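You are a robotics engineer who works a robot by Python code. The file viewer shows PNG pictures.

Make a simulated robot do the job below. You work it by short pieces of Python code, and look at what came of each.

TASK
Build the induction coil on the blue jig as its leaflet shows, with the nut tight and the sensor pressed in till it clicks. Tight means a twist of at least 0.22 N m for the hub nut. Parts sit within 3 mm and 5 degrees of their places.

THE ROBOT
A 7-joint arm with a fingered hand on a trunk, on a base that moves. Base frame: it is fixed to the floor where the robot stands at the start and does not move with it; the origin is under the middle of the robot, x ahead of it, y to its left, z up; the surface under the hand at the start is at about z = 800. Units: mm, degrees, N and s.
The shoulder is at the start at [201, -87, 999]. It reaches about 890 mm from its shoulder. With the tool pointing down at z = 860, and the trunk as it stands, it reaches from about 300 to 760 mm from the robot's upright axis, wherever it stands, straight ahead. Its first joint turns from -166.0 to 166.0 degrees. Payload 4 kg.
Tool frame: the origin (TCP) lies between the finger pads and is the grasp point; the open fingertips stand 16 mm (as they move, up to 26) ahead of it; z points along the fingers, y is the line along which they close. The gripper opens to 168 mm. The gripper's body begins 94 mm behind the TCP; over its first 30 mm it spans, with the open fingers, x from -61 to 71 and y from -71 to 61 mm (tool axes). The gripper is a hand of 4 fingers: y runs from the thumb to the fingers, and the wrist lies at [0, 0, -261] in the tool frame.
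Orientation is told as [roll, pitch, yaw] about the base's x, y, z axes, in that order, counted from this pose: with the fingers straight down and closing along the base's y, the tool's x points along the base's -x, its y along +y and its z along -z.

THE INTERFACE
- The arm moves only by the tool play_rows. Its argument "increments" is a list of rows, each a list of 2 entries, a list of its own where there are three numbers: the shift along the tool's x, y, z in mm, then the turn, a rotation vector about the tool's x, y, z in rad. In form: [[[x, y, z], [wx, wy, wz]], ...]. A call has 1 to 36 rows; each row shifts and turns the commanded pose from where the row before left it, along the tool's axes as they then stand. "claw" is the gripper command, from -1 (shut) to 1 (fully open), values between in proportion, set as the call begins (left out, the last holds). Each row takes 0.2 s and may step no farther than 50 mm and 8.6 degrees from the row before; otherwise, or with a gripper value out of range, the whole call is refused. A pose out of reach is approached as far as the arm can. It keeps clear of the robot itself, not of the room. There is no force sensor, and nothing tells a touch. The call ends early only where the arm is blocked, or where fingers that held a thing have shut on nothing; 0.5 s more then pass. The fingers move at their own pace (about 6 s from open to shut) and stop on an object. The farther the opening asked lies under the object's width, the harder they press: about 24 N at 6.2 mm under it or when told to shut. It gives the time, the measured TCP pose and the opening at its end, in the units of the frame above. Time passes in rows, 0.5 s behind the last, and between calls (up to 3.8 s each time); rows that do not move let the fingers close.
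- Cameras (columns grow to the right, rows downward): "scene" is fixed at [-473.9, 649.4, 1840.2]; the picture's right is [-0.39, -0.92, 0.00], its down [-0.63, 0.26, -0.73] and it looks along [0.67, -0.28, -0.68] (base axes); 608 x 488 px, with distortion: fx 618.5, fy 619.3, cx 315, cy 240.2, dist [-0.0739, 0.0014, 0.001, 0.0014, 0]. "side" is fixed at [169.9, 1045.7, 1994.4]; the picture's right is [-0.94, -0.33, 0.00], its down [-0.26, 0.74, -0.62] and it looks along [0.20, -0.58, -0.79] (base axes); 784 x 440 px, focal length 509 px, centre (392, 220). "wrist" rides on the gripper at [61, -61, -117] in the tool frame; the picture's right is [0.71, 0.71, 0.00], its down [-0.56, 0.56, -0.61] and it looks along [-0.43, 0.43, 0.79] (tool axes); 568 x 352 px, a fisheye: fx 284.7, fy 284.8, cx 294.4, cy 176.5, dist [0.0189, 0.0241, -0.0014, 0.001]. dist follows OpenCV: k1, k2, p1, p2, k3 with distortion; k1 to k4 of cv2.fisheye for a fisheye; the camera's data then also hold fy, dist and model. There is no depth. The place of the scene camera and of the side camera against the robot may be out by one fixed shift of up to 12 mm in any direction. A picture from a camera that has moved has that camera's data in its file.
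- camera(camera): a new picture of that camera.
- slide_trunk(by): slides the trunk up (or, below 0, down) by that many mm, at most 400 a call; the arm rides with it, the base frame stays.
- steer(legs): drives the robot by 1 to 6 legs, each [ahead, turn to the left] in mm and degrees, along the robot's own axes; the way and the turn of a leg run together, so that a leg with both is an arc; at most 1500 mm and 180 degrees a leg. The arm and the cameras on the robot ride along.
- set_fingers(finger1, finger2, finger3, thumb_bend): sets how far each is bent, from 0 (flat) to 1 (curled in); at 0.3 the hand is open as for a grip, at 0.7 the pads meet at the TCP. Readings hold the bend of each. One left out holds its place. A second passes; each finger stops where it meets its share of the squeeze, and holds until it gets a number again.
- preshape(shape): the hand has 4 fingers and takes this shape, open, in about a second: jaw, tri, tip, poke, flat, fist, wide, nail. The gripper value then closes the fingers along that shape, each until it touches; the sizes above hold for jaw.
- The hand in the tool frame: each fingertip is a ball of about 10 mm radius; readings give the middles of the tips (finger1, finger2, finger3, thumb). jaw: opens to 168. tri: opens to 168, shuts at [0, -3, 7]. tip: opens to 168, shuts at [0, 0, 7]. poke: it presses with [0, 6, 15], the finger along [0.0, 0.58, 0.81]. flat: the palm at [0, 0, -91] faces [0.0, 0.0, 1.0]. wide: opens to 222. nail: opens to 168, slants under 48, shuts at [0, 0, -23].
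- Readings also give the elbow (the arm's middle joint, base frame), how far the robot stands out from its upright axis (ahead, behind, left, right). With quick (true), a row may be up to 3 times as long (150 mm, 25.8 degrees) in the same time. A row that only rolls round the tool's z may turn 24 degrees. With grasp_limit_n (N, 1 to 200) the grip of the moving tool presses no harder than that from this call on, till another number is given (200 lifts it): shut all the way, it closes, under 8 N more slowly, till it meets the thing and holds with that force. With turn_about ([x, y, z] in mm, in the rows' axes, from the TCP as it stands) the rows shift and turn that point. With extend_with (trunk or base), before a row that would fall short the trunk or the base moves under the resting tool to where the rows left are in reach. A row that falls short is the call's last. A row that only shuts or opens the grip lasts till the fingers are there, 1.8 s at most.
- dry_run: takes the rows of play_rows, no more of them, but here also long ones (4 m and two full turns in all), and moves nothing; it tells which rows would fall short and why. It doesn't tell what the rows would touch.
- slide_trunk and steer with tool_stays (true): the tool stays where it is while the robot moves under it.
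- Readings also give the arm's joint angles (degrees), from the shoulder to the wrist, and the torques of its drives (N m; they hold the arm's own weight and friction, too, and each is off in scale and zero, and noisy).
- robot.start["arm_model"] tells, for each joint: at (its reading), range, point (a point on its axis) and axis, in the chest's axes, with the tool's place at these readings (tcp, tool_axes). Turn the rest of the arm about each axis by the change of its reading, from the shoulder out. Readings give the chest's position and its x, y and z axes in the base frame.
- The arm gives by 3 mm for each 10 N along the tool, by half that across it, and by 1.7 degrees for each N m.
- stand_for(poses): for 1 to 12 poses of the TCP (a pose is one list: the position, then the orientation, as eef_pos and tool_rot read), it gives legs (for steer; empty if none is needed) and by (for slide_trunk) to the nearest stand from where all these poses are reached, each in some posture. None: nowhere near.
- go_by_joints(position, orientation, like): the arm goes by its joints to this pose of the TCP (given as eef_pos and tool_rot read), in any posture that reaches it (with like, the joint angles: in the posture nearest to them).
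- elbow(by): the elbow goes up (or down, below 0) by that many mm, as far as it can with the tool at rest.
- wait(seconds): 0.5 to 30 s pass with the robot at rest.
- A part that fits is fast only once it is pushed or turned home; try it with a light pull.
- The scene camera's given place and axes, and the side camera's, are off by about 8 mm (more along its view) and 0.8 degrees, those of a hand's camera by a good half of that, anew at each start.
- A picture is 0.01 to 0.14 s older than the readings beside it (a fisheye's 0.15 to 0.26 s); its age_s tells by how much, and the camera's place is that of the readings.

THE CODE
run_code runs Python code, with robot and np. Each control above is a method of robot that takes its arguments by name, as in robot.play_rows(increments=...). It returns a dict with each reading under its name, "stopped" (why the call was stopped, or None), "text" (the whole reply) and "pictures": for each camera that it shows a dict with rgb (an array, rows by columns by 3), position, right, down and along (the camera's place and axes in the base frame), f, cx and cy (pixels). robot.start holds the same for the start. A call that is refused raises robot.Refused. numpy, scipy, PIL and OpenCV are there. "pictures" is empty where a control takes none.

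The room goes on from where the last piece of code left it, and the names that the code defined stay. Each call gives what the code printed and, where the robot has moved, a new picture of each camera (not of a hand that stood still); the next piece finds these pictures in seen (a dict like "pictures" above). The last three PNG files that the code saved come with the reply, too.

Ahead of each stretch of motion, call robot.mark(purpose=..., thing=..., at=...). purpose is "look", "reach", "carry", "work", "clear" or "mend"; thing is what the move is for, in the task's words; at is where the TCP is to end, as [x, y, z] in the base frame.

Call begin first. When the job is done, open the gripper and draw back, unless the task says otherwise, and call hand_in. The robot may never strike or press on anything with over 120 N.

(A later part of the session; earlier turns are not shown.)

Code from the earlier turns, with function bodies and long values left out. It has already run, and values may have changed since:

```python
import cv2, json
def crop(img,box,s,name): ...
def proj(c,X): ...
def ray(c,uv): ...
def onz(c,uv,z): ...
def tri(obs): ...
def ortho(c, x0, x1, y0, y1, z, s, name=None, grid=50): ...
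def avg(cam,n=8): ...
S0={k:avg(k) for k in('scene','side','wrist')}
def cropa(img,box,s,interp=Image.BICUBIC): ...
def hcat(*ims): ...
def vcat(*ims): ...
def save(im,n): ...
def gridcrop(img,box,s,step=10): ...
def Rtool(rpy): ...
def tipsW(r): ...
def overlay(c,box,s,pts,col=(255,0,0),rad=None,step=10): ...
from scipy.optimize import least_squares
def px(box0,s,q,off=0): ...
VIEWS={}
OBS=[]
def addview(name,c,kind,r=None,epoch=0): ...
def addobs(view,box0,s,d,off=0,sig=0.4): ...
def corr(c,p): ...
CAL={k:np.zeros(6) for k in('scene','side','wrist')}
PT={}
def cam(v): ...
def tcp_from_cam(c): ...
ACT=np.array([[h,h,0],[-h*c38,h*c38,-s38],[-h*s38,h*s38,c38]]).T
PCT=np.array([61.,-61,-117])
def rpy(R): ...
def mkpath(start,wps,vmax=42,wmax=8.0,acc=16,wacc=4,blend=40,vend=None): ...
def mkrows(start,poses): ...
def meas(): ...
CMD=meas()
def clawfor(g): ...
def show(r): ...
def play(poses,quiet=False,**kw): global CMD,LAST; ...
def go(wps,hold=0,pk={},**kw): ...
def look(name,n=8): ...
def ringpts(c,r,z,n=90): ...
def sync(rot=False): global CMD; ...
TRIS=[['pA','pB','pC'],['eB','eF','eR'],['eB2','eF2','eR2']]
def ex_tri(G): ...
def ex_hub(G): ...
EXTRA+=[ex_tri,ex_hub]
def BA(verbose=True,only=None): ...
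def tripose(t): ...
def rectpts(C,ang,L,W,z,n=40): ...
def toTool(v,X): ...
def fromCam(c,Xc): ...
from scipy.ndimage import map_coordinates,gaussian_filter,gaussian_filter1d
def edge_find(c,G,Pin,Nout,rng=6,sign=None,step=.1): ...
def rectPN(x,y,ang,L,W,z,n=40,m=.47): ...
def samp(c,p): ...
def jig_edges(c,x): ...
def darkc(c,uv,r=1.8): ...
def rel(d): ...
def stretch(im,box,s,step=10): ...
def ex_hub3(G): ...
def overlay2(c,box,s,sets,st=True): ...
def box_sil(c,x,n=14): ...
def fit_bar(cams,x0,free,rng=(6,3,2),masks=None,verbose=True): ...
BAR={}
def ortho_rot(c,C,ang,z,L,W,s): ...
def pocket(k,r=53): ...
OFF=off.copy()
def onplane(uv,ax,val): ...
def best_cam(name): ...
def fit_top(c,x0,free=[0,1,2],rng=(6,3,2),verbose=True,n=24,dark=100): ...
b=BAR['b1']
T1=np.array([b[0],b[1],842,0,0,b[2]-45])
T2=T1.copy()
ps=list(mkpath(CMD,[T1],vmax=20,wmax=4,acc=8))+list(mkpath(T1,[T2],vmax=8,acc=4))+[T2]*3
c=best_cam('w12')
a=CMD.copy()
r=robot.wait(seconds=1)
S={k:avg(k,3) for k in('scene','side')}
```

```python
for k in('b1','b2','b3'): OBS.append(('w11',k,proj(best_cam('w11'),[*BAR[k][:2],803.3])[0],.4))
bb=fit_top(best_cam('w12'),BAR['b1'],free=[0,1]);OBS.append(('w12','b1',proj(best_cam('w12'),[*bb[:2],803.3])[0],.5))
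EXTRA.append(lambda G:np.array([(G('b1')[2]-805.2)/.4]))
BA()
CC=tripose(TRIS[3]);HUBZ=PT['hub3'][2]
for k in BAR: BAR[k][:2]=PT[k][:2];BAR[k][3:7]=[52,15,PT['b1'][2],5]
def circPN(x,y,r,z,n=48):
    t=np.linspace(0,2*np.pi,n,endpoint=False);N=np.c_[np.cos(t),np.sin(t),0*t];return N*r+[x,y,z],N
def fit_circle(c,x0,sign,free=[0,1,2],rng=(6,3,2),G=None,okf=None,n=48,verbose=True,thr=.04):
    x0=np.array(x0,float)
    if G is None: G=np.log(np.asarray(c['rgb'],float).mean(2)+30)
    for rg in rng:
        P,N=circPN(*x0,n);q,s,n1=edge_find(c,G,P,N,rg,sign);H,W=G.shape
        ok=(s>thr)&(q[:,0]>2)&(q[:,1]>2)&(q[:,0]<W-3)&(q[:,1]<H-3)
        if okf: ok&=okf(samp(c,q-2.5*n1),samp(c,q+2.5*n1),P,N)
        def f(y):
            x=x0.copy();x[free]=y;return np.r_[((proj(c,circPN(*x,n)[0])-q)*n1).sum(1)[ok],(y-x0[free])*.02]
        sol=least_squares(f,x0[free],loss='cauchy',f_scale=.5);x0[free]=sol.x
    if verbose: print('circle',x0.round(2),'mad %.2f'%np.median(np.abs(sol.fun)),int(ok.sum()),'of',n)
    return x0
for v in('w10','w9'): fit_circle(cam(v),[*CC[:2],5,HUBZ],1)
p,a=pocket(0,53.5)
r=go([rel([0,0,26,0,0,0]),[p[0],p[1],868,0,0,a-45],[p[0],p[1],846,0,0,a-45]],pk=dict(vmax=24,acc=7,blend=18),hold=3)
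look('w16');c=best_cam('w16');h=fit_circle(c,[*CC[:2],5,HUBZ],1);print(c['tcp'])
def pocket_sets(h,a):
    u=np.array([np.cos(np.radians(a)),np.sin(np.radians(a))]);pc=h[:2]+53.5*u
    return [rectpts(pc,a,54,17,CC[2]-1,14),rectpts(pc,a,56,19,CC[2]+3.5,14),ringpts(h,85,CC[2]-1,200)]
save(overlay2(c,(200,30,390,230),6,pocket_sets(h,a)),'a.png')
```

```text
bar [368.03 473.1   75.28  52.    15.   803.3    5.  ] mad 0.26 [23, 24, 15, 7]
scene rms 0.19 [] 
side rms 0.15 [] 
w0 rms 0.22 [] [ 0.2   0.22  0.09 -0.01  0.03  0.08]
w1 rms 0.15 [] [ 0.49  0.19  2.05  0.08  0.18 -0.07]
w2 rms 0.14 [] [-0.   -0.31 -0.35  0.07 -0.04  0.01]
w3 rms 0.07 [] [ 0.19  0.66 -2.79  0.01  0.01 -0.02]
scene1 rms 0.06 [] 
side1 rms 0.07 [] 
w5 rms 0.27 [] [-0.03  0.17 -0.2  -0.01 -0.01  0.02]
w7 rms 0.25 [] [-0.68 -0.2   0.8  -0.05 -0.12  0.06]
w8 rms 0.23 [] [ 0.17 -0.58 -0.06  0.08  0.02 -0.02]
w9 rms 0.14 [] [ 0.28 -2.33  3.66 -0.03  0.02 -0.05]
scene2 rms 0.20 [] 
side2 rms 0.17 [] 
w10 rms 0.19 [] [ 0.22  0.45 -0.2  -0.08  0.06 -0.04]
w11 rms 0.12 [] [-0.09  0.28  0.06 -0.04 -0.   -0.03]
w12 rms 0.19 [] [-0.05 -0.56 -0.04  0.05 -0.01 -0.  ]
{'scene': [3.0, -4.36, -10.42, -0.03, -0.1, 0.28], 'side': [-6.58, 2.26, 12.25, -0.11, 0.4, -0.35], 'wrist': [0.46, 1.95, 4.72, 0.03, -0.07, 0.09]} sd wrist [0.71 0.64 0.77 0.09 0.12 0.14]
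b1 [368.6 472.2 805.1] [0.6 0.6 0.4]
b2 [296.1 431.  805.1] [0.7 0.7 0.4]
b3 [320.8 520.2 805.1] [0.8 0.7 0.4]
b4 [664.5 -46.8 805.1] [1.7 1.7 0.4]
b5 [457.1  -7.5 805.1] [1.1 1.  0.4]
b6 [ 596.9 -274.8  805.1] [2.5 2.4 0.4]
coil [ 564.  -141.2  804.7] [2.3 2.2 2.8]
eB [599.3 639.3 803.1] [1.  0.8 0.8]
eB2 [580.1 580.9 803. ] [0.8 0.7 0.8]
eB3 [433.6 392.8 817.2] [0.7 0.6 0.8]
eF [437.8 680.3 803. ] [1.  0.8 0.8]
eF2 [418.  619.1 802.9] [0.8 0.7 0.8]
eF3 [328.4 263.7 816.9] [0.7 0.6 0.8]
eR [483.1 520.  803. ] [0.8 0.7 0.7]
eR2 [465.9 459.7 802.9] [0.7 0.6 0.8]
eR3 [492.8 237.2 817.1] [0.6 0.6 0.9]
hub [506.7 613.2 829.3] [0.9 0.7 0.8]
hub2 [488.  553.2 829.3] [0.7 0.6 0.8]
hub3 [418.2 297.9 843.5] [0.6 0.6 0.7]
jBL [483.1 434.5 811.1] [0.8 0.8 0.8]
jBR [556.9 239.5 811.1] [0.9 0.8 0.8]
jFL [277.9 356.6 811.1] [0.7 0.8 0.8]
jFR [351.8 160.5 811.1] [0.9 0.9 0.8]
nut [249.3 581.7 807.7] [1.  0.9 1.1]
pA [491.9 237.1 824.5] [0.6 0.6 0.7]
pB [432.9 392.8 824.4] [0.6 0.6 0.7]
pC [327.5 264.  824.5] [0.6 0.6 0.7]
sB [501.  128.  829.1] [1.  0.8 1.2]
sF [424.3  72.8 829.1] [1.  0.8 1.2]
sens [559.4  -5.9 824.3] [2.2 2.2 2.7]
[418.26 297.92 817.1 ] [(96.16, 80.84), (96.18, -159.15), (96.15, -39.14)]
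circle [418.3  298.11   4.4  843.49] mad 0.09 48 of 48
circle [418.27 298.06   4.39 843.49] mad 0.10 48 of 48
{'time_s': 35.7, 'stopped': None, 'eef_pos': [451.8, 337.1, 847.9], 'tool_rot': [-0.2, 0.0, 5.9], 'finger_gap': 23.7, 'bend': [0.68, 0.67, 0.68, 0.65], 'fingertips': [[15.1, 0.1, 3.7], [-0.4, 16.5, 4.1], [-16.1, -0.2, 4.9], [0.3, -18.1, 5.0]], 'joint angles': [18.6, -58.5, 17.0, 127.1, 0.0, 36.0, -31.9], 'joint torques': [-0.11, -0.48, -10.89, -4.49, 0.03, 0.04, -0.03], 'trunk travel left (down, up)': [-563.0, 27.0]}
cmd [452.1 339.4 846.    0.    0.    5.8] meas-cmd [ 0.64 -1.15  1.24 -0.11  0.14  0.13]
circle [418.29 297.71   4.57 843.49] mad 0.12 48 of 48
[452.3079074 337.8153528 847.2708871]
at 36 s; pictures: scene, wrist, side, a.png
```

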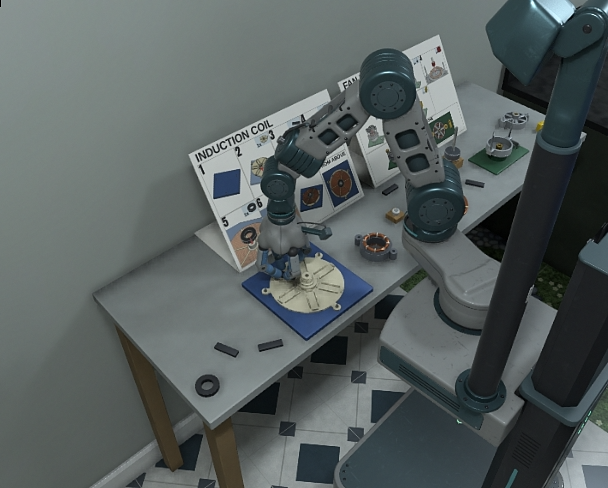

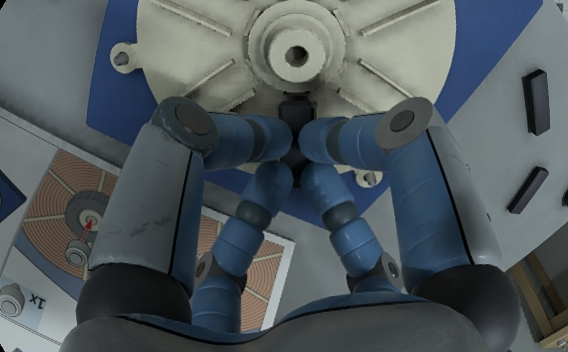

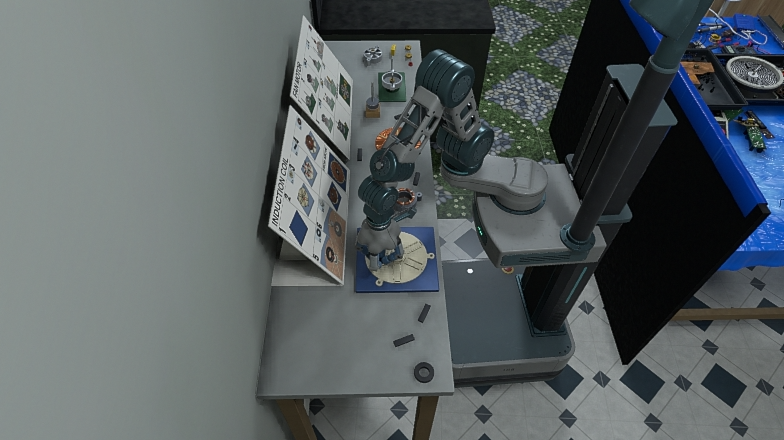

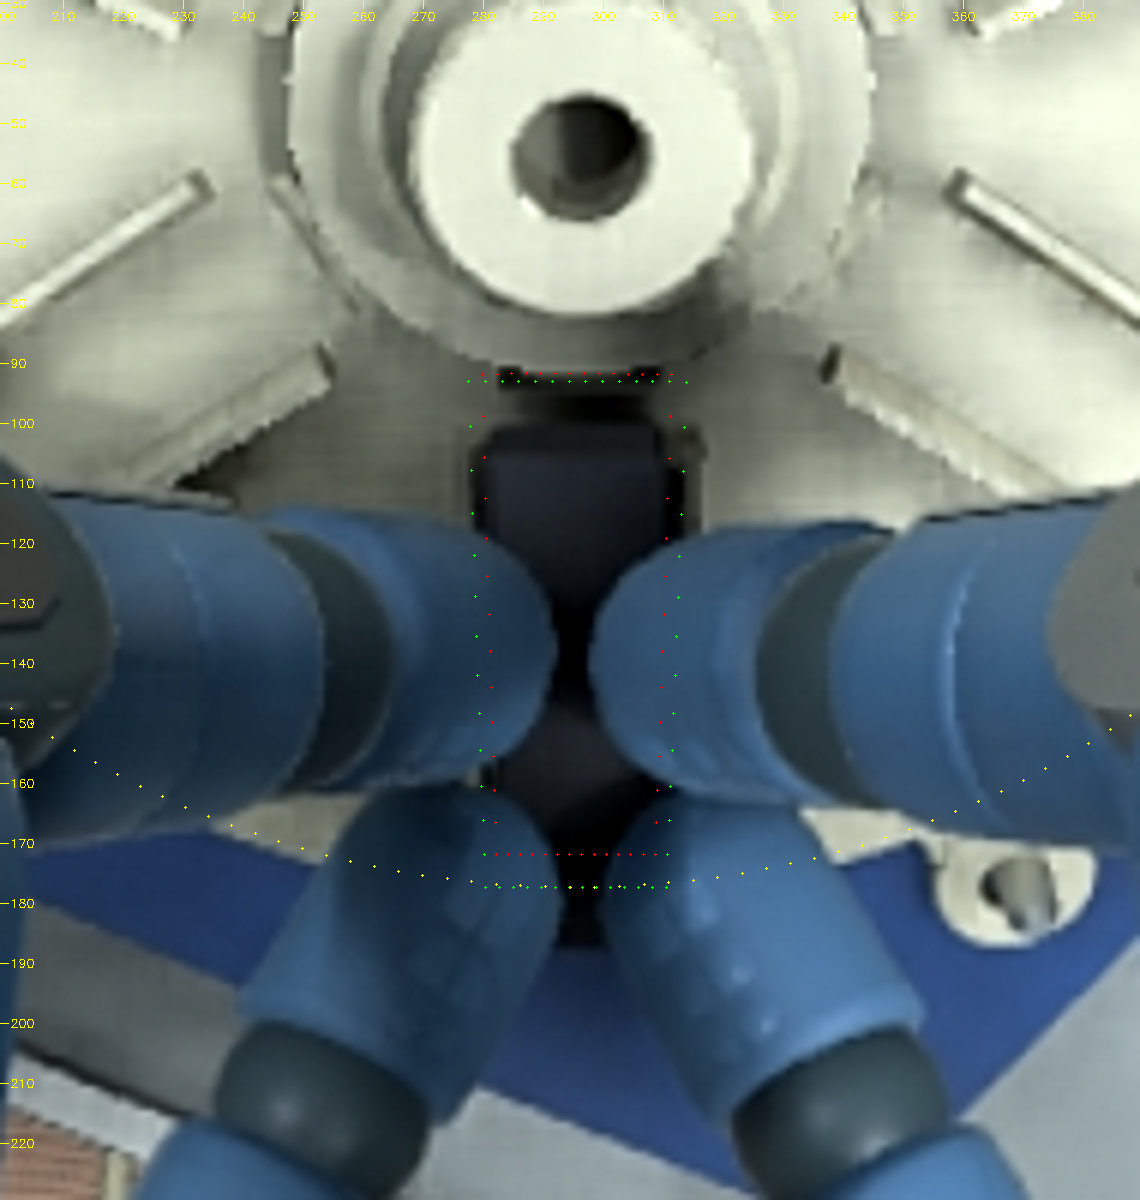

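```python
def mkCT():
    return corr(dict(S0['wrist'],position=PCT,right=ACT[:,0],down=ACT[:,1],along=ACT[:,2]),CAL['wrist'])
CT=mkCT()
def prof_edge(G,axis,fixed,lo,hi,sign):
    s=np.arange(lo,hi,.05);pr=np.mean([map_coordinates(G,[s,np.full_like(s,f)] if axis=='v' else [np.full_like(s,f),s],order=1) for f in fixed],0)
    d=gaussian_filter1d(pr,12,order=1,mode='nearest')/.05;d=np.abs(d) if sign==0 else d*sign;return s[d.argmax()],d.max()
def bar_edges(v):
    G=np.log(np.asarray(VIEWS[v]['c']['rgb'],float).mean(2)+8)
    nb=prof_edge(G,'v',range(286,305),92,106,-1);nt=prof_edge(G,'v',range(284,294),nb[0]+2.5,nb[0]+6.5,0);ft=prof_edge(G,'v',(295,296,297),180,196,1)
    l=prof_edge(G,'u',range(105,112),272,286,-1);r_=prof_edge(G,'u',range(105,112),306,318,0)
    print(v,np.round([nb,nt,ft,l,r_],2).tolist());return nb[0],nt[0],ft[0],l[0],r_[0]
def along_at(v_px,zt,u=295.4):
    d=ray(CT,(u,v_px))[0];X=CT['position']+d*(zt-CT['position'][2])/d[2];return np.array([(-X[0]+X[1])*h_,(X[0]+X[1])*h_])
h_=np.sqrt(.5)
for v,zt in(('w12',12.5),('w13',13.2),('w15',13.2),('w15',15),('w16',15)):
    e=bar_edges(v);uc=(e[3]+e[4])/2
    A=[along_at(e[0],zt+5,uc),along_at(e[1],zt,uc),along_at(e[2],zt,uc)];print('   ',zt,np.round(A,2).tolist(),'len %.2f mid %.2f'%(A[2][0]-A[1][0],(A[2][0]+A[1][0])/2))
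```

```text
w12 [[101.25, 0.38], [105.85, 0.34], [189.75, 0.14], [278.15, 0.04], [310.7, 0.42]]
    12.5 [[-26.2, 0.37], [-25.88, 0.36], [27.15, 0.26]] len 53.04 mid 0.64
w13 [[101.3, 0.3], [106.1, 0.28], [190.0, 0.1], [281.0, 0.13], [307.75, 0.09]]
    13.2 [[-25.87, 0.34], [-25.44, 0.34], [27.95, 0.23]] len 53.39 mid 1.26
w15 [[100.1, 0.26], [104.7, 0.1], [187.1, 0.81], [280.2, 0.2], [310.55, 0.69]]
    13.2 [[-26.53, 0.84], [-26.18, 0.82], [25.71, 0.82]] len 51.89 mid -0.24
w15 [[100.1, 0.26], [104.7, 0.1], [187.1, 0.81], [280.2, 0.2], [310.55, 0.69]]
    15 [[-25.78, 0.84], [-25.4, 0.83], [27.23, 0.83]] len 52.63 mid 0.91
w16 [[92.5, 0.29], [98.45, 0.05], [187.45, 0.31], [277.9, 0.3], [313.5, 0.46]]
    15 [[-29.92, 1.01], [-28.73, 0.99], [27.5, 1.02]] len 56.23 mid -0.62
at 36 s; pictures: none, as the robot has not moved
```

```python
def tool2world(c,Xt):
    A=np.array([CT['right'],CT['down'],CT['along']]).T
    return fromCam(c,(np.asarray(Xt)-CT['position'])@A)
def al2tool(al,lat,z): return np.array([(-al+lat)*h_,(al+lat)*h_,z])
def uvec(a): return np.array([np.cos(np.radians(a)),np.sin(np.radians(a))])
Bw=tool2world(c,al2tool(1.2,.83,15));d=h[:2]+53.5*uvec(50.85)-Bw[:2];print(Bw,d)
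A=rel([d[0],d[1],-3,0,0,-.1]);B=A.copy();B[2]=836.3
r=go([A,B],pk=dict(vmax=3,acc=3,blend=1),hold=3)
look('w17');c=best_cam('w17');h=fit_circle(c,[*CC[:2],5,HUBZ],1);print(c['tcp']);bar_edges('w17')
print(h[:2]+53.5*uvec(50.85)-tool2world(c,al2tool(1.2,.83,15))[:2])
save(overlay2(c,(200,30,390,230),6,pocket_sets(h,50.85)),'a.png')
```

```text
[452.38707394 339.23877083 832.26767032] [-0.31674255 -0.04207535]
{'time_s': 37.4, 'stopped': None, 'eef_pos': [452.8, 339.2, 838.2], 'tool_rot': [-0.2, 0.0, 5.9], 'finger_gap': 24.1, 'bend': [0.68, 0.67, 0.68, 0.65], 'fingertips': [[15.5, 0.1, 4.3], [-0.4, 16.5, 4.1], [-16.1, -0.2, 4.9], [0.0, -16.3, 5.0]], 'joint angles': [18.4, -58.3, 18.5, 127.1, 0.0, 34.4, -31.8], 'joint torques': [-0.43, -0.24, -10.04, -4.06, 0.0, -0.09, -0.05], 'trunk travel left (down, up)': [-563.0, 27.0]}
cmd [451.8 339.3 836.3   0.    0.    5.7] meas-cmd [ 1.04 -0.75  1.25 -0.23  0.2   0.25]
circle [418.41 298.06   4.52 843.49] mad 0.11 48 of 48
[452.84826291 339.04324449 837.57410711]
w17 [[100.0, 0.39], [104.75, 0.35], [187.3, 0.29], [277.45, 0.24], [309.55, 0.25]]
[-0.72337478 -0.88228387]
at 37 s; pictures: scene, wrist, side, a.png
```

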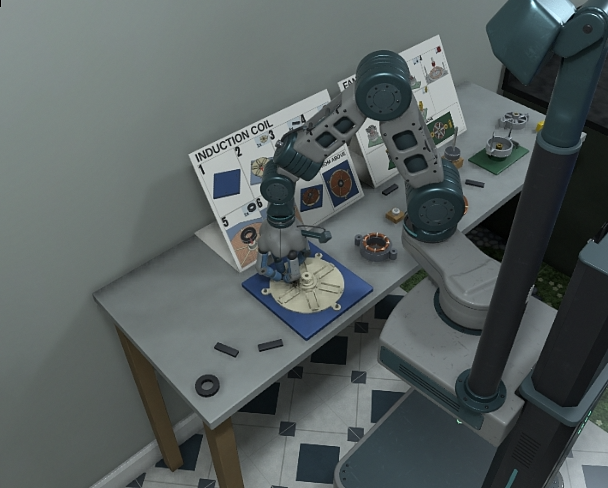

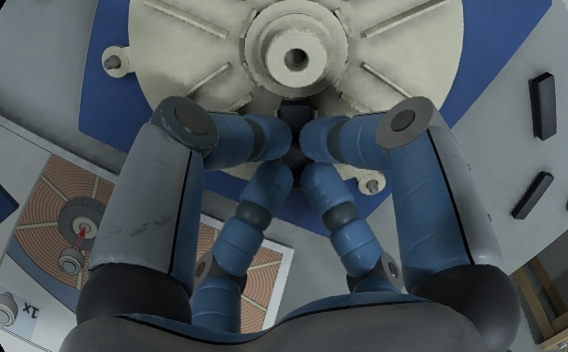

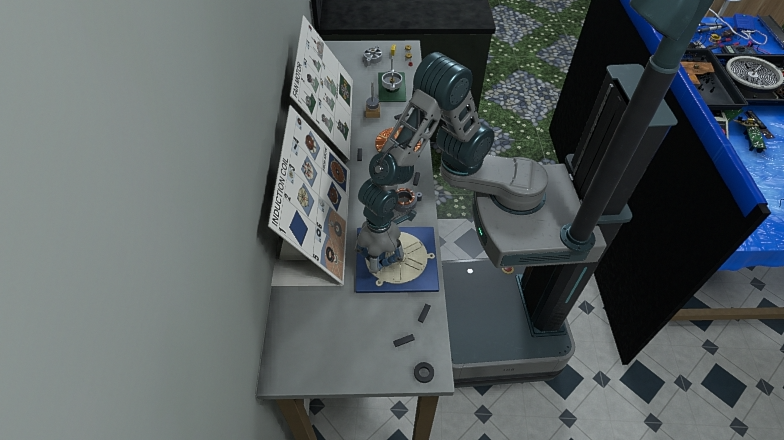

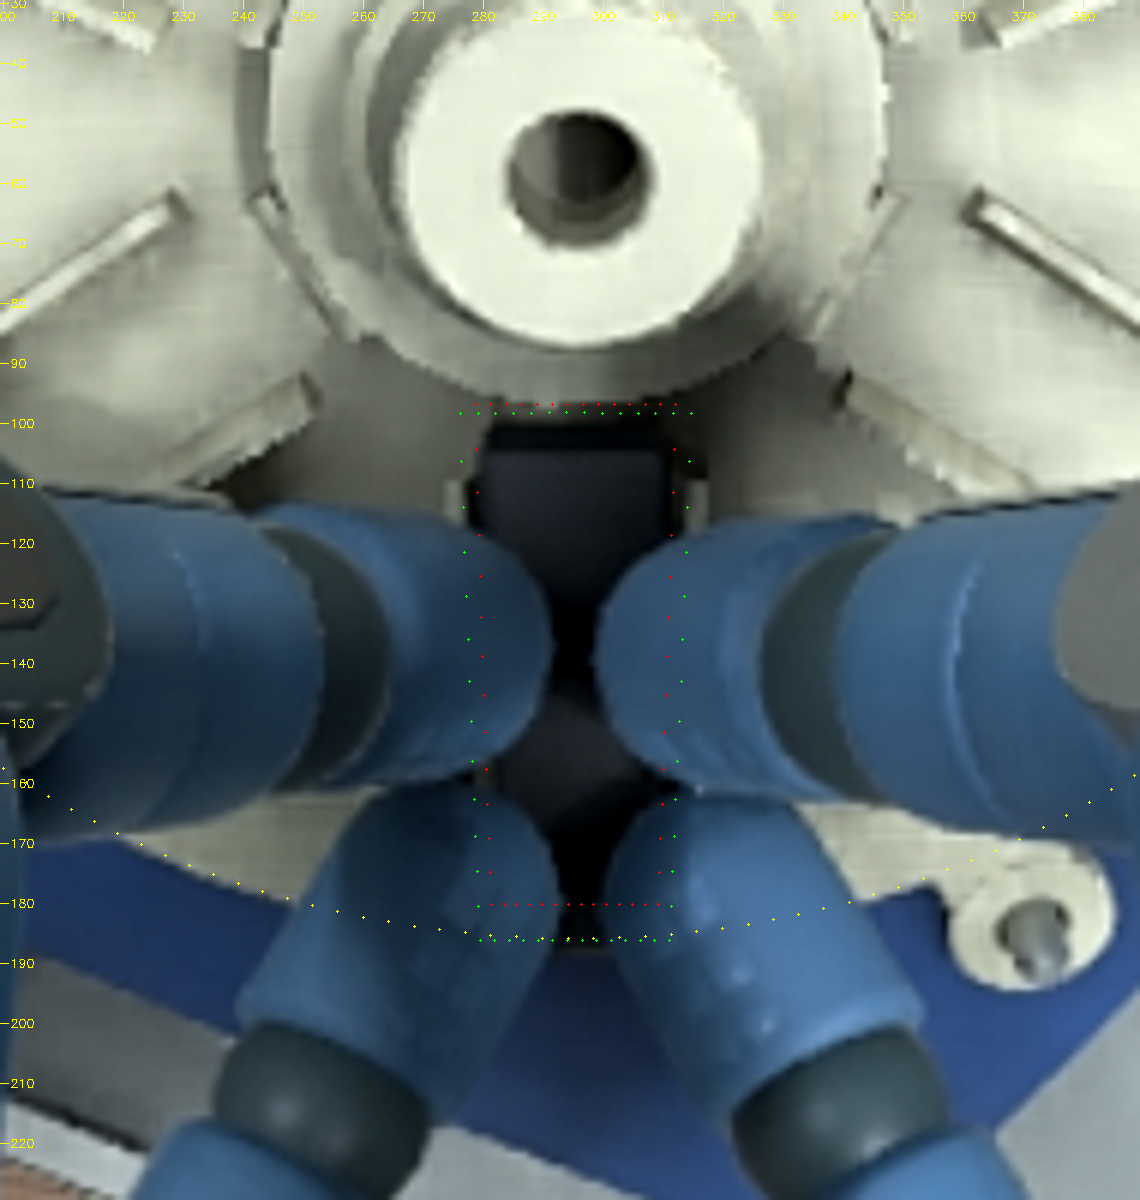

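```python
A=rel([-.7,-.85,-.8,0,0,0])
r=play([A,A],quiet=True)
robot.mark(purpose='clear',thing='ferrite bar',at=CMD[:3].tolist())
r=play([A,A,A],claw=clawfor(42))
look('w18');c=best_cam('w18');h=fit_circle(c,[*CC[:2],5,HUBZ],1);print(c['tcp']);bar_edges('w18')
pc=h[:2]+53.5*uvec(50.85)
save(overlay2(c,(200,30,390,230),6,[rectpts(pc,50.85,52,15,CC[2]+4,10)]),'a.png')
```

```text
cmd [451.1 338.5 835.5   0.    0.    5.7] meas-cmd [ 0.8   0.58  2.95 -0.15 -0.02  0.13]
{'time_s': 39.7, 'stopped': None, 'eef_pos': [451.8, 338.2, 836.8], 'tool_rot': [-0.1, 0.1, 5.8], 'finger_gap': 41.0, 'bend': [0.61, 0.6, 0.6, 0.6], 'fingertips': [[28.5, 0.4, 7.5], [0.4, 29.7, 7.0], [-30.0, -0.5, 6.8], [0.2, -31.6, 7.1]], 'joint angles': [18.4, -58.5, 18.7, 127.4, 0.0, 34.0, -31.6], 'joint torques': [0.0, -0.38, -10.83, -4.28, -0.04, 0.09, -0.03], 'trunk travel left (down, up)': [-563.0, 27.0]}
cmd [451.1 338.5 835.5   0.    0.    5.7] meas-cmd [ 0.58  1.85  1.51 -0.   -0.01  0.19]
circle [418.29 298.4    4.54 843.49] mad 0.10 48 of 48
[451.77020632 339.41813629 836.60475044]
w18 [[102.2, 0.42], [106.85, 0.29], [189.6, 0.63], [272.55, 0.12], [316.3, 0.15]]
at 40 s; pictures: scene, wrist, side, a.png
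```

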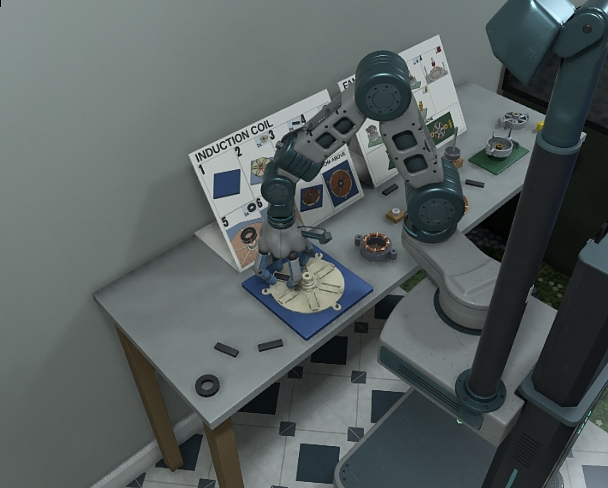

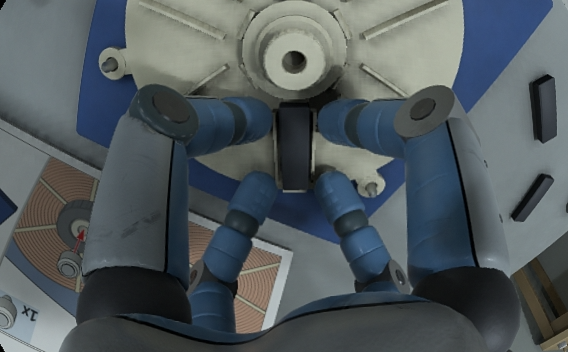

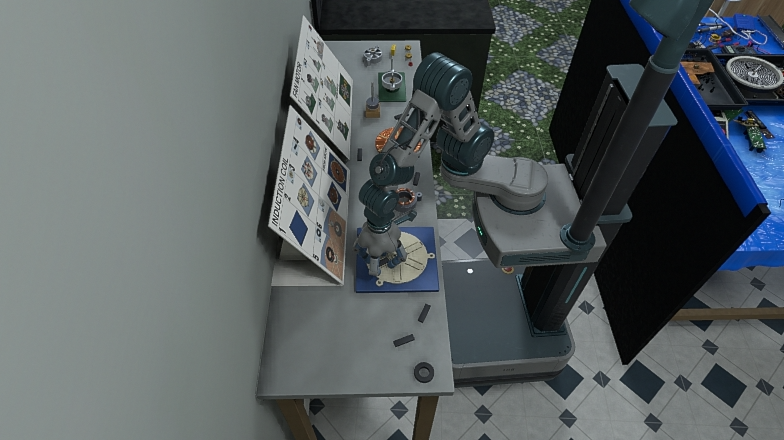

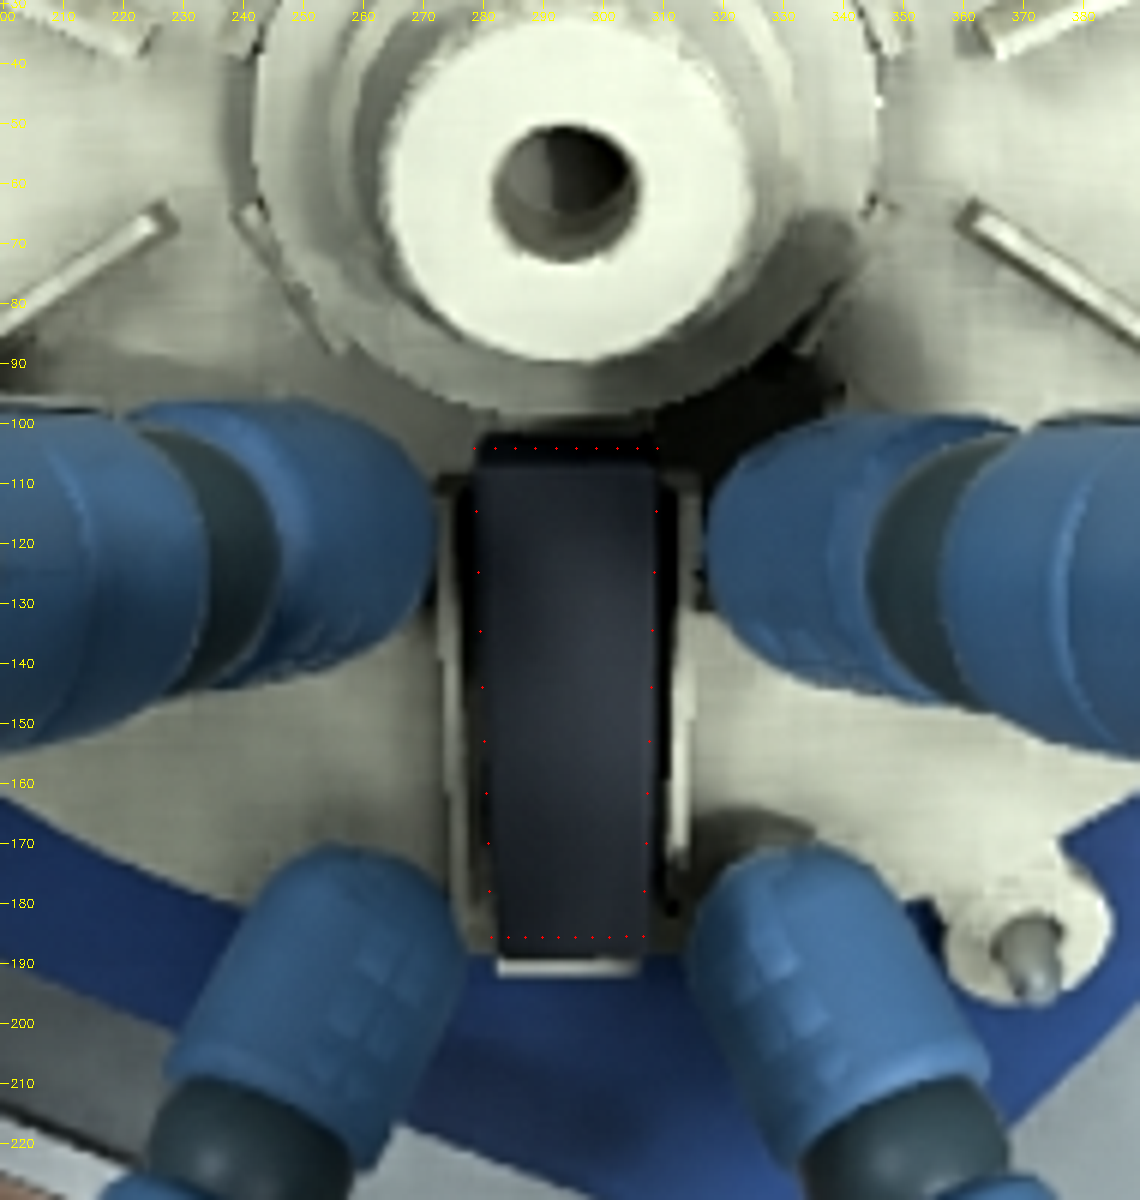

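```python
def reach_bar(k,L,via=[],zup=868,vmax=32):
    b=BAR[k];robot.mark(purpose='reach',thing='ferrite bar',at=[float(b[0]),float(b[1]),817])
    p=b[:2]+0.5*uvec(L)
    up=CMD.copy();up[2]=zup
    r=go([up]+via+[[p[0],p[1],zup-8,0,0,L-45],[p[0],p[1],816.8,0,0,L-45]],pk=dict(vmax=vmax,acc=9,blend=20,vend=3),hold=3)
    return check_bar(k)
def check_bar(k):
    n='g_'+k;look(n);c=best_cam(n);x=fit_top(c,BAR[k]);L=CMD[5]+45
    d=x[:2]-c['tcp'][:2];print('tcp',c['tcp'].round(1),'bar along %.2f left %.2f'%(d@uvec(L),d@uvec(L+90)));bar_edges(n)
    save(overlay2(c,(180,50,410,250),5,[rectpts(x,x[2],52,15,x[5],8)]),'a.png');return x
x=reach_bar('b2',84.5)
```

```text
{'time_s': 42.8, 'stopped': None, 'eef_pos': [295.3, 431.3, 817.8], 'tool_rot': [0.0, 0.0, 39.4], 'finger_gap': 41.5, 'bend': [0.6, 0.6, 0.6, 0.6], 'fingertips': [[31.0, -0.4, 6.6], [0.4, 29.7, 7.0], [-30.0, -0.5, 6.8], [-0.1, -30.1, 6.7]], 'joint angles': [4.4, -72.4, 25.5, 122.0, 0.0, 32.5, -37.1], 'joint torques': [0.47, -0.06, -11.47, -3.95, 0.22, 0.02, -0.03], 'trunk travel left (down, up)': [-563.0, 27.0]}
cmd [296.1 431.5 816.8   0.    0.   39.5] meas-cmd [-0.38 -0.41  1.25 -0.01  0.04 -0.21]
bar [295.04 430.99  85.4   52.    15.   805.14   5.  ] mad 0.18 [14, 24, 16, 9]
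tcp [295.6 431.3 817.6] bar along -0.39 left 0.49
g_b2 [[100.3, 0.72], [104.8, 0.29], [188.6, 0.14], [278.45, 0.1], [310.55, 0.38]]
at 43 s; pictures: scene, wrist, side, a.png
```

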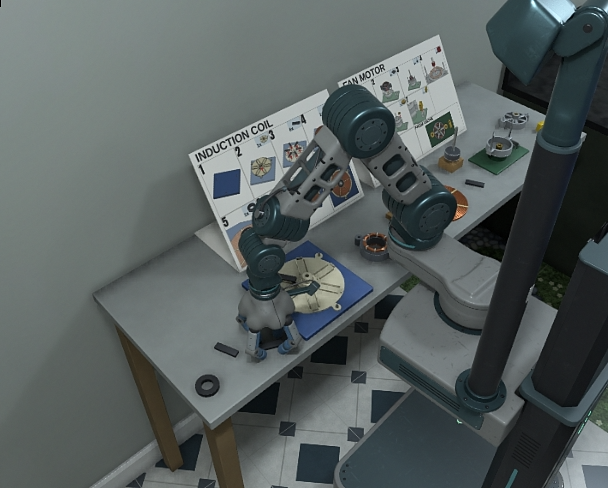

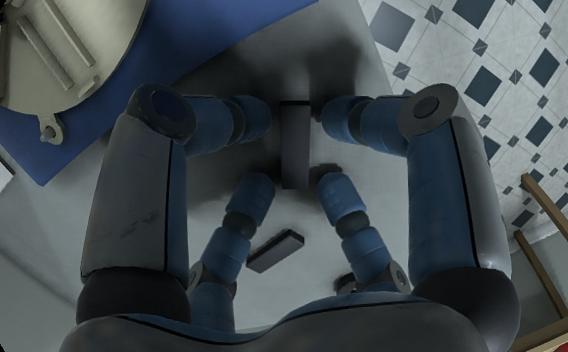

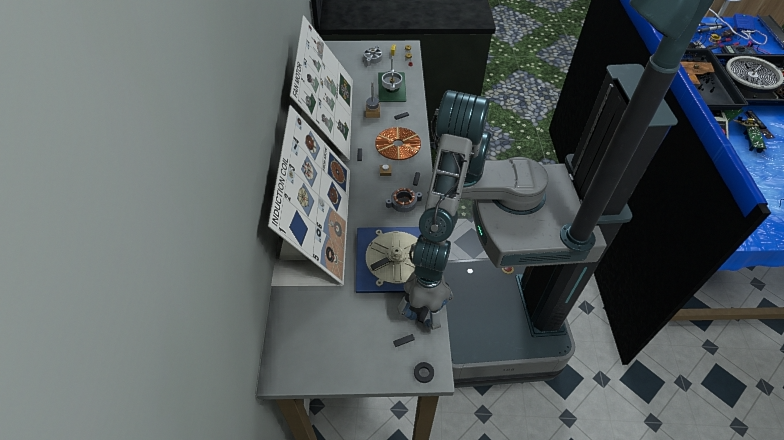

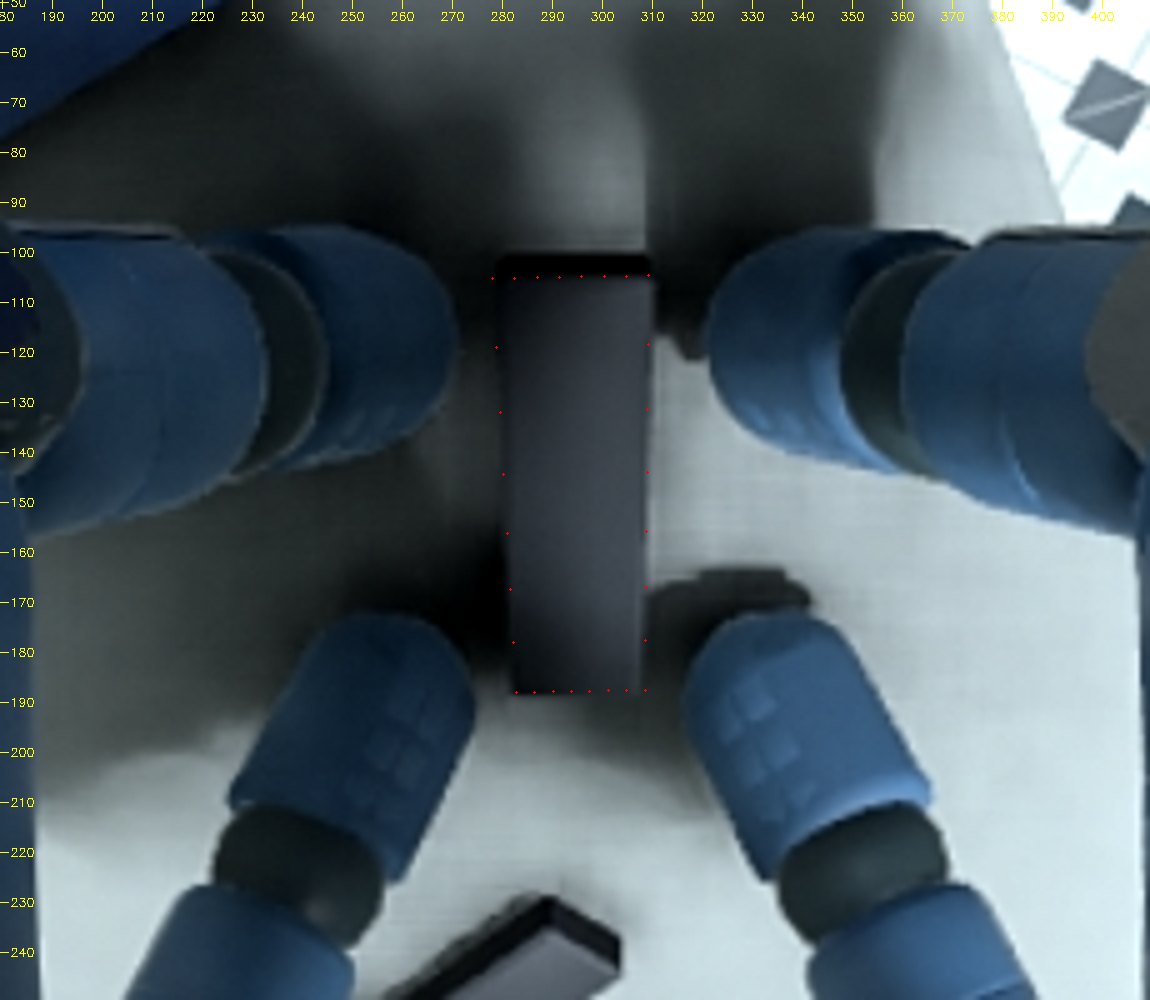

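```python
def grip_bar(k):
    a=CMD.copy();a[2]+=.6
    r=play([a,a,a],claw=-1,grasp_limit_n=6,quiet=True);print(r['finger_gap'],r['fingertips'])
def carry_bar(k,a,al=.6,via=[],zup=868,vmax=26):
    p=CC[:2]+(53.5-al)*uvec(a)+.8*uvec(a+90)+[-.4,.6]
    robot.mark(purpose='carry',thing='ferrite bar',at=[float(p[0]),float(p[1]),838])
    s=CMD.copy();pre=[s+[0,0,z,0,0,0] for z in(2.5,8,16)];up=s.copy();up[2]=zup
    ps=mkpath(pre[-1],[up]+via+[[p[0],p[1],zup,0,0,a-45],[p[0],p[1],845,0,0,a-45]],vmax=vmax,acc=12,blend=20,vend=3)
    r=play(pre+list(ps)+[ps[-1]]*3)
    return hover_look(k,a)
def hover_look(k,a,n='h_'):
    look(n+k);c=best_cam(n+k);h=fit_circle(c,[*CC[:2],4.5,HUBZ],1);print(c['tcp'].round(2));e=bar_edges(n+k)
    save(overlay2(c,(200,30,390,230),6,pocket_sets(h,a)[1:]),'a.png');return c,h,e
grip_bar('b2')
c,h,e=carry_bar('b2',110.85,.3)
b1pc=h[:2]+53.5*uvec(50.85)
save(overlay2(c,(130,20,280,140),8,[rectpts(b1pc,50.85,52,15,z,10) for z in(821,824)]),'b.png')
```

```text
cmd [296.1 431.5 817.4   0.    0.   39.5] meas-cmd [ 0.96  0.19  1.29  0.07 -0.01 -0.19]
22.1 [[16.6, 0.2, 4.2], [-0.3, 17.2, 5.3], [-16.6, 0.1, 5.3], [0.6, -16.0, 4.7]]
{'time_s': 48.1, 'stopped': None, 'eef_pos': [397.5, 345.8, 846.6], 'tool_rot': [-0.2, 0.0, 65.5], 'finger_gap': 21.6, 'bend': [0.68, 0.67, 0.67, 0.65], 'fingertips': [[15.4, 0.1, 5.6], [0.1, 16.3, 4.8], [-16.6, 0.1, 5.3], [0.6, -16.0, 4.7]], 'joint angles': [19.7, -70.1, 15.9, 129.2, 0.1, 34.9, -81.0], 'joint torques': [-0.12, -0.42, -10.46, -4.38, 0.08, 0.01, -0.01], 'trunk travel left (down, up)': [-563.0, 27.0]}
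cmd [398.2 348.  845.    0.    0.   65.8] meas-cmd [ 0.42 -0.47  0.59 -0.16  0.04 -0.31]
circle [417.23 296.68   4.45 843.49] mad 0.11 48 of 48
[398.1  346.79 845.8 ]
h_b2 [[97.7, 0.13], [102.5, 0.36], [185.95, 0.3], [275.55, 0.41], [311.05, 0.19]]
at 48 s; pictures: scene, wrist, side, a.png, b.png
```

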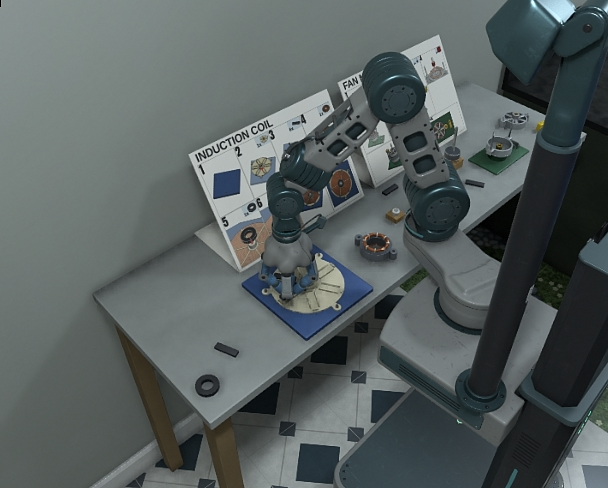

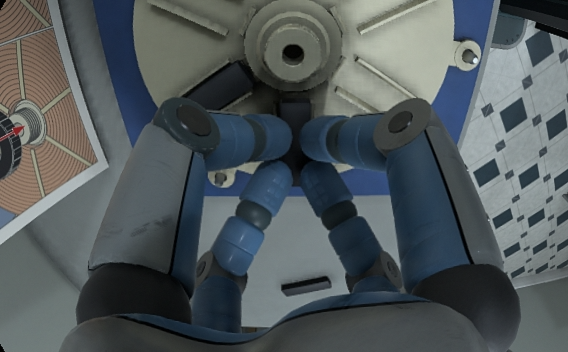

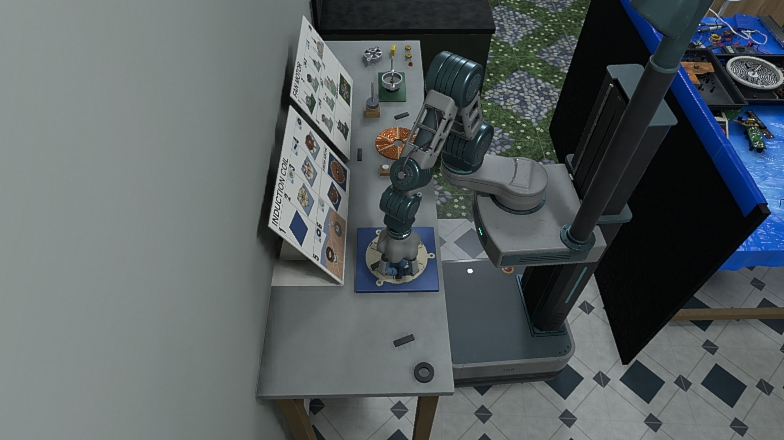

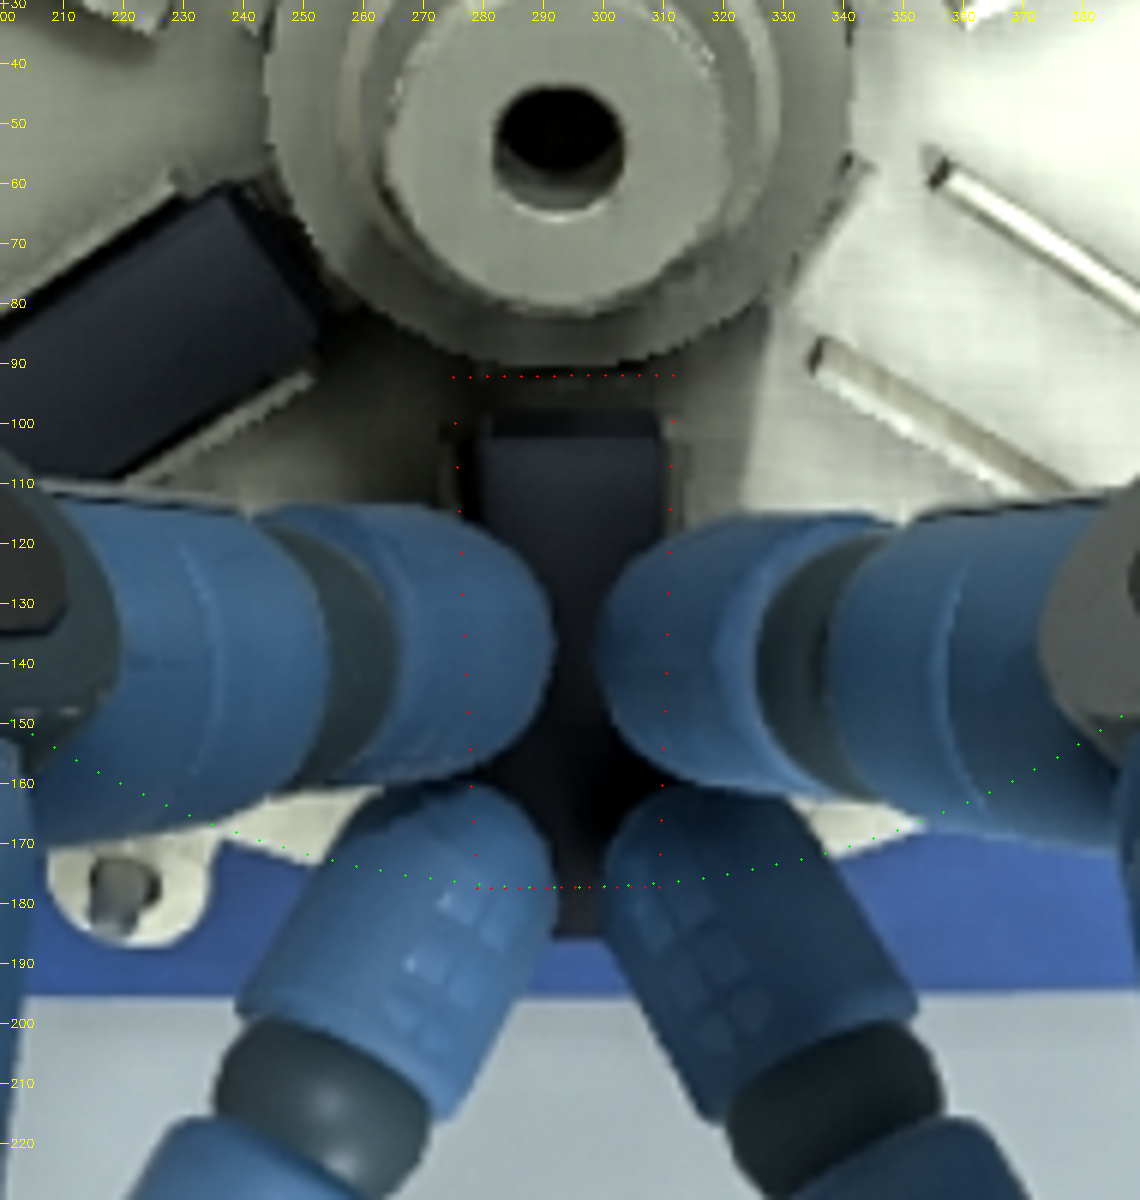

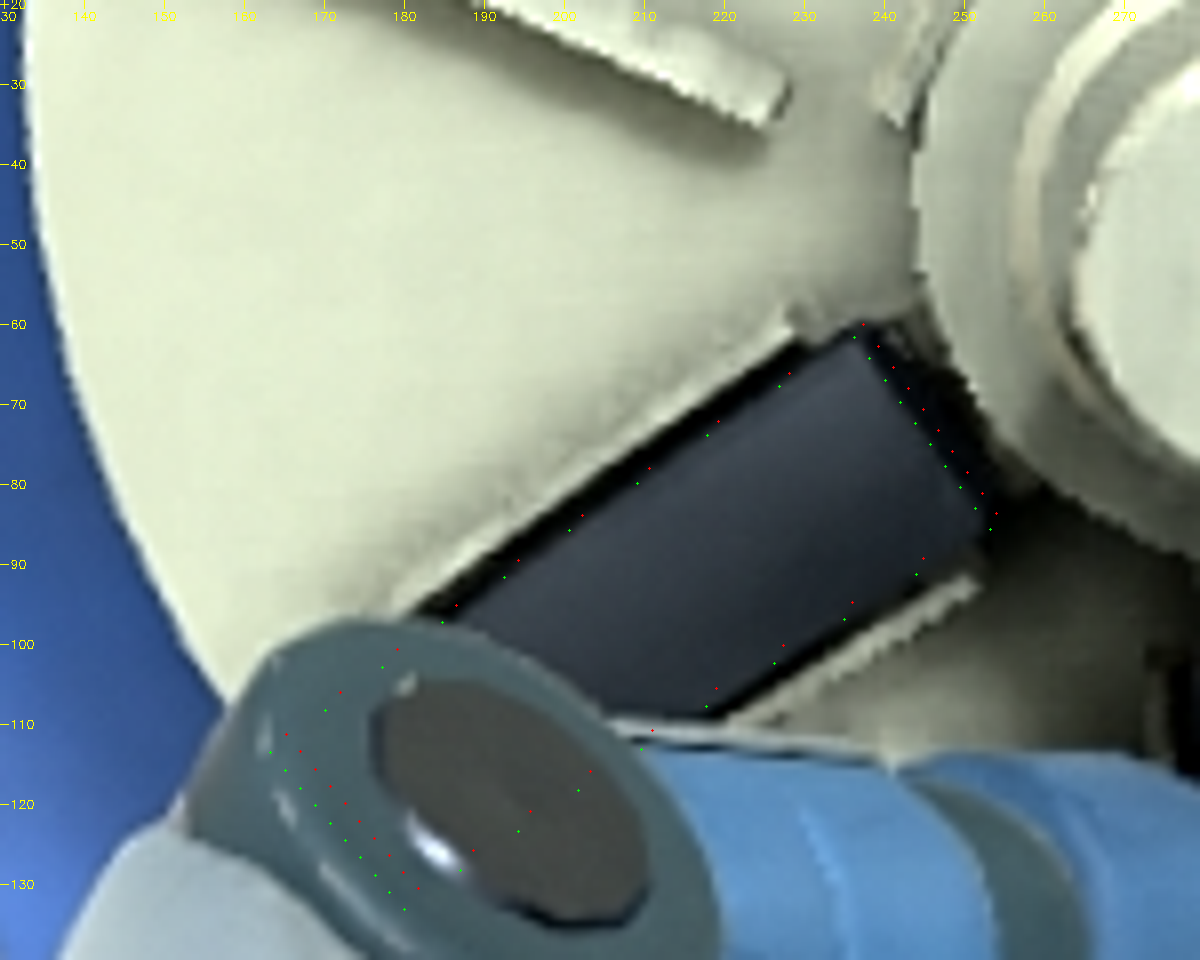

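```python
def plot(curves,xr,name=None,W=1400,H=170):
    ims=[]
    for lab,xs,ys in curves:
        im=np.full((H,W,3),255,np.uint8)
        for g in np.arange(np.ceil(xr[0]),xr[1]):
            q=int((g-xr[0])/(xr[1]-xr[0])*W);cv2.line(im,(q,0),(q,H),(215,215,215),1);cv2.putText(im,str(int(g)),(q+1,H-3),0,.35,(0,0,0),1)
        y=(ys-ys.min())/(np.ptp(ys)+1e-9);pts=np.c_[(xs-xr[0])/(xr[1]-xr[0])*W,H-16-y*(H-34)].astype(np.int32)
        cv2.polylines(im,[pts],False,(200,0,0),1,cv2.LINE_AA);cv2.putText(im,lab,(W//2-100,14),0,.5,(0,0,200),1);ims.append(im)
    im=vcat(*ims)
    if name: save(im,name)
    return im
Z0=817.
def pk_prof(v,a,axis):
    c=best_cam(v);h=fit_circle(c,[*CC[:2],4.5,HUBZ],1,verbose=False);u=uvec(a);w=uvec(a+90);cp=c['position']
    if axis=='lat':
        xs=np.arange(-15,15,.05);ys=np.mean([samp(c,proj(c,np.c_[h[:2]+r*u+xs[:,None]*w,np.full(len(xs),Z0)])).mean(1) for r in np.arange(37,50,.5)],0)
        return('%s a=%d camlat=%.1f H=%.0f'%(v,a,(cp[:2]-h[:2])@w,cp[2]-Z0),xs,ys)
    xs=np.arange(72,92,.05);ys=np.mean([samp(c,proj(c,np.c_[h[:2]+l*w+xs[:,None]*u,np.full(len(xs),Z0)])).mean(1) for l in np.arange(-3,3,.5)],0)
    return('%s a=%d camr=%.1f H=%.0f'%(v,a,(cp[:2]-h[:2])@u,cp[2]-Z0),xs,ys)
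plot([pk_prof(v,a,'lat') for v,a in(('w10',170.85),('w10',-9.15),('h_b2',170.85),('w18',-9.15),('h_b2',50.85),('w18',50.85))],(-15,15),'a.png');
plot([pk_prof(v,a,'r') for v,a in(('w10',50.85),('w10',110.85),('w10',170.85),('w10',-69.15),('w8',-69.15),('w18',50.85))],(72,92),'b.png');
```

```text
at 48 s; pictures: a.png, b.png
```

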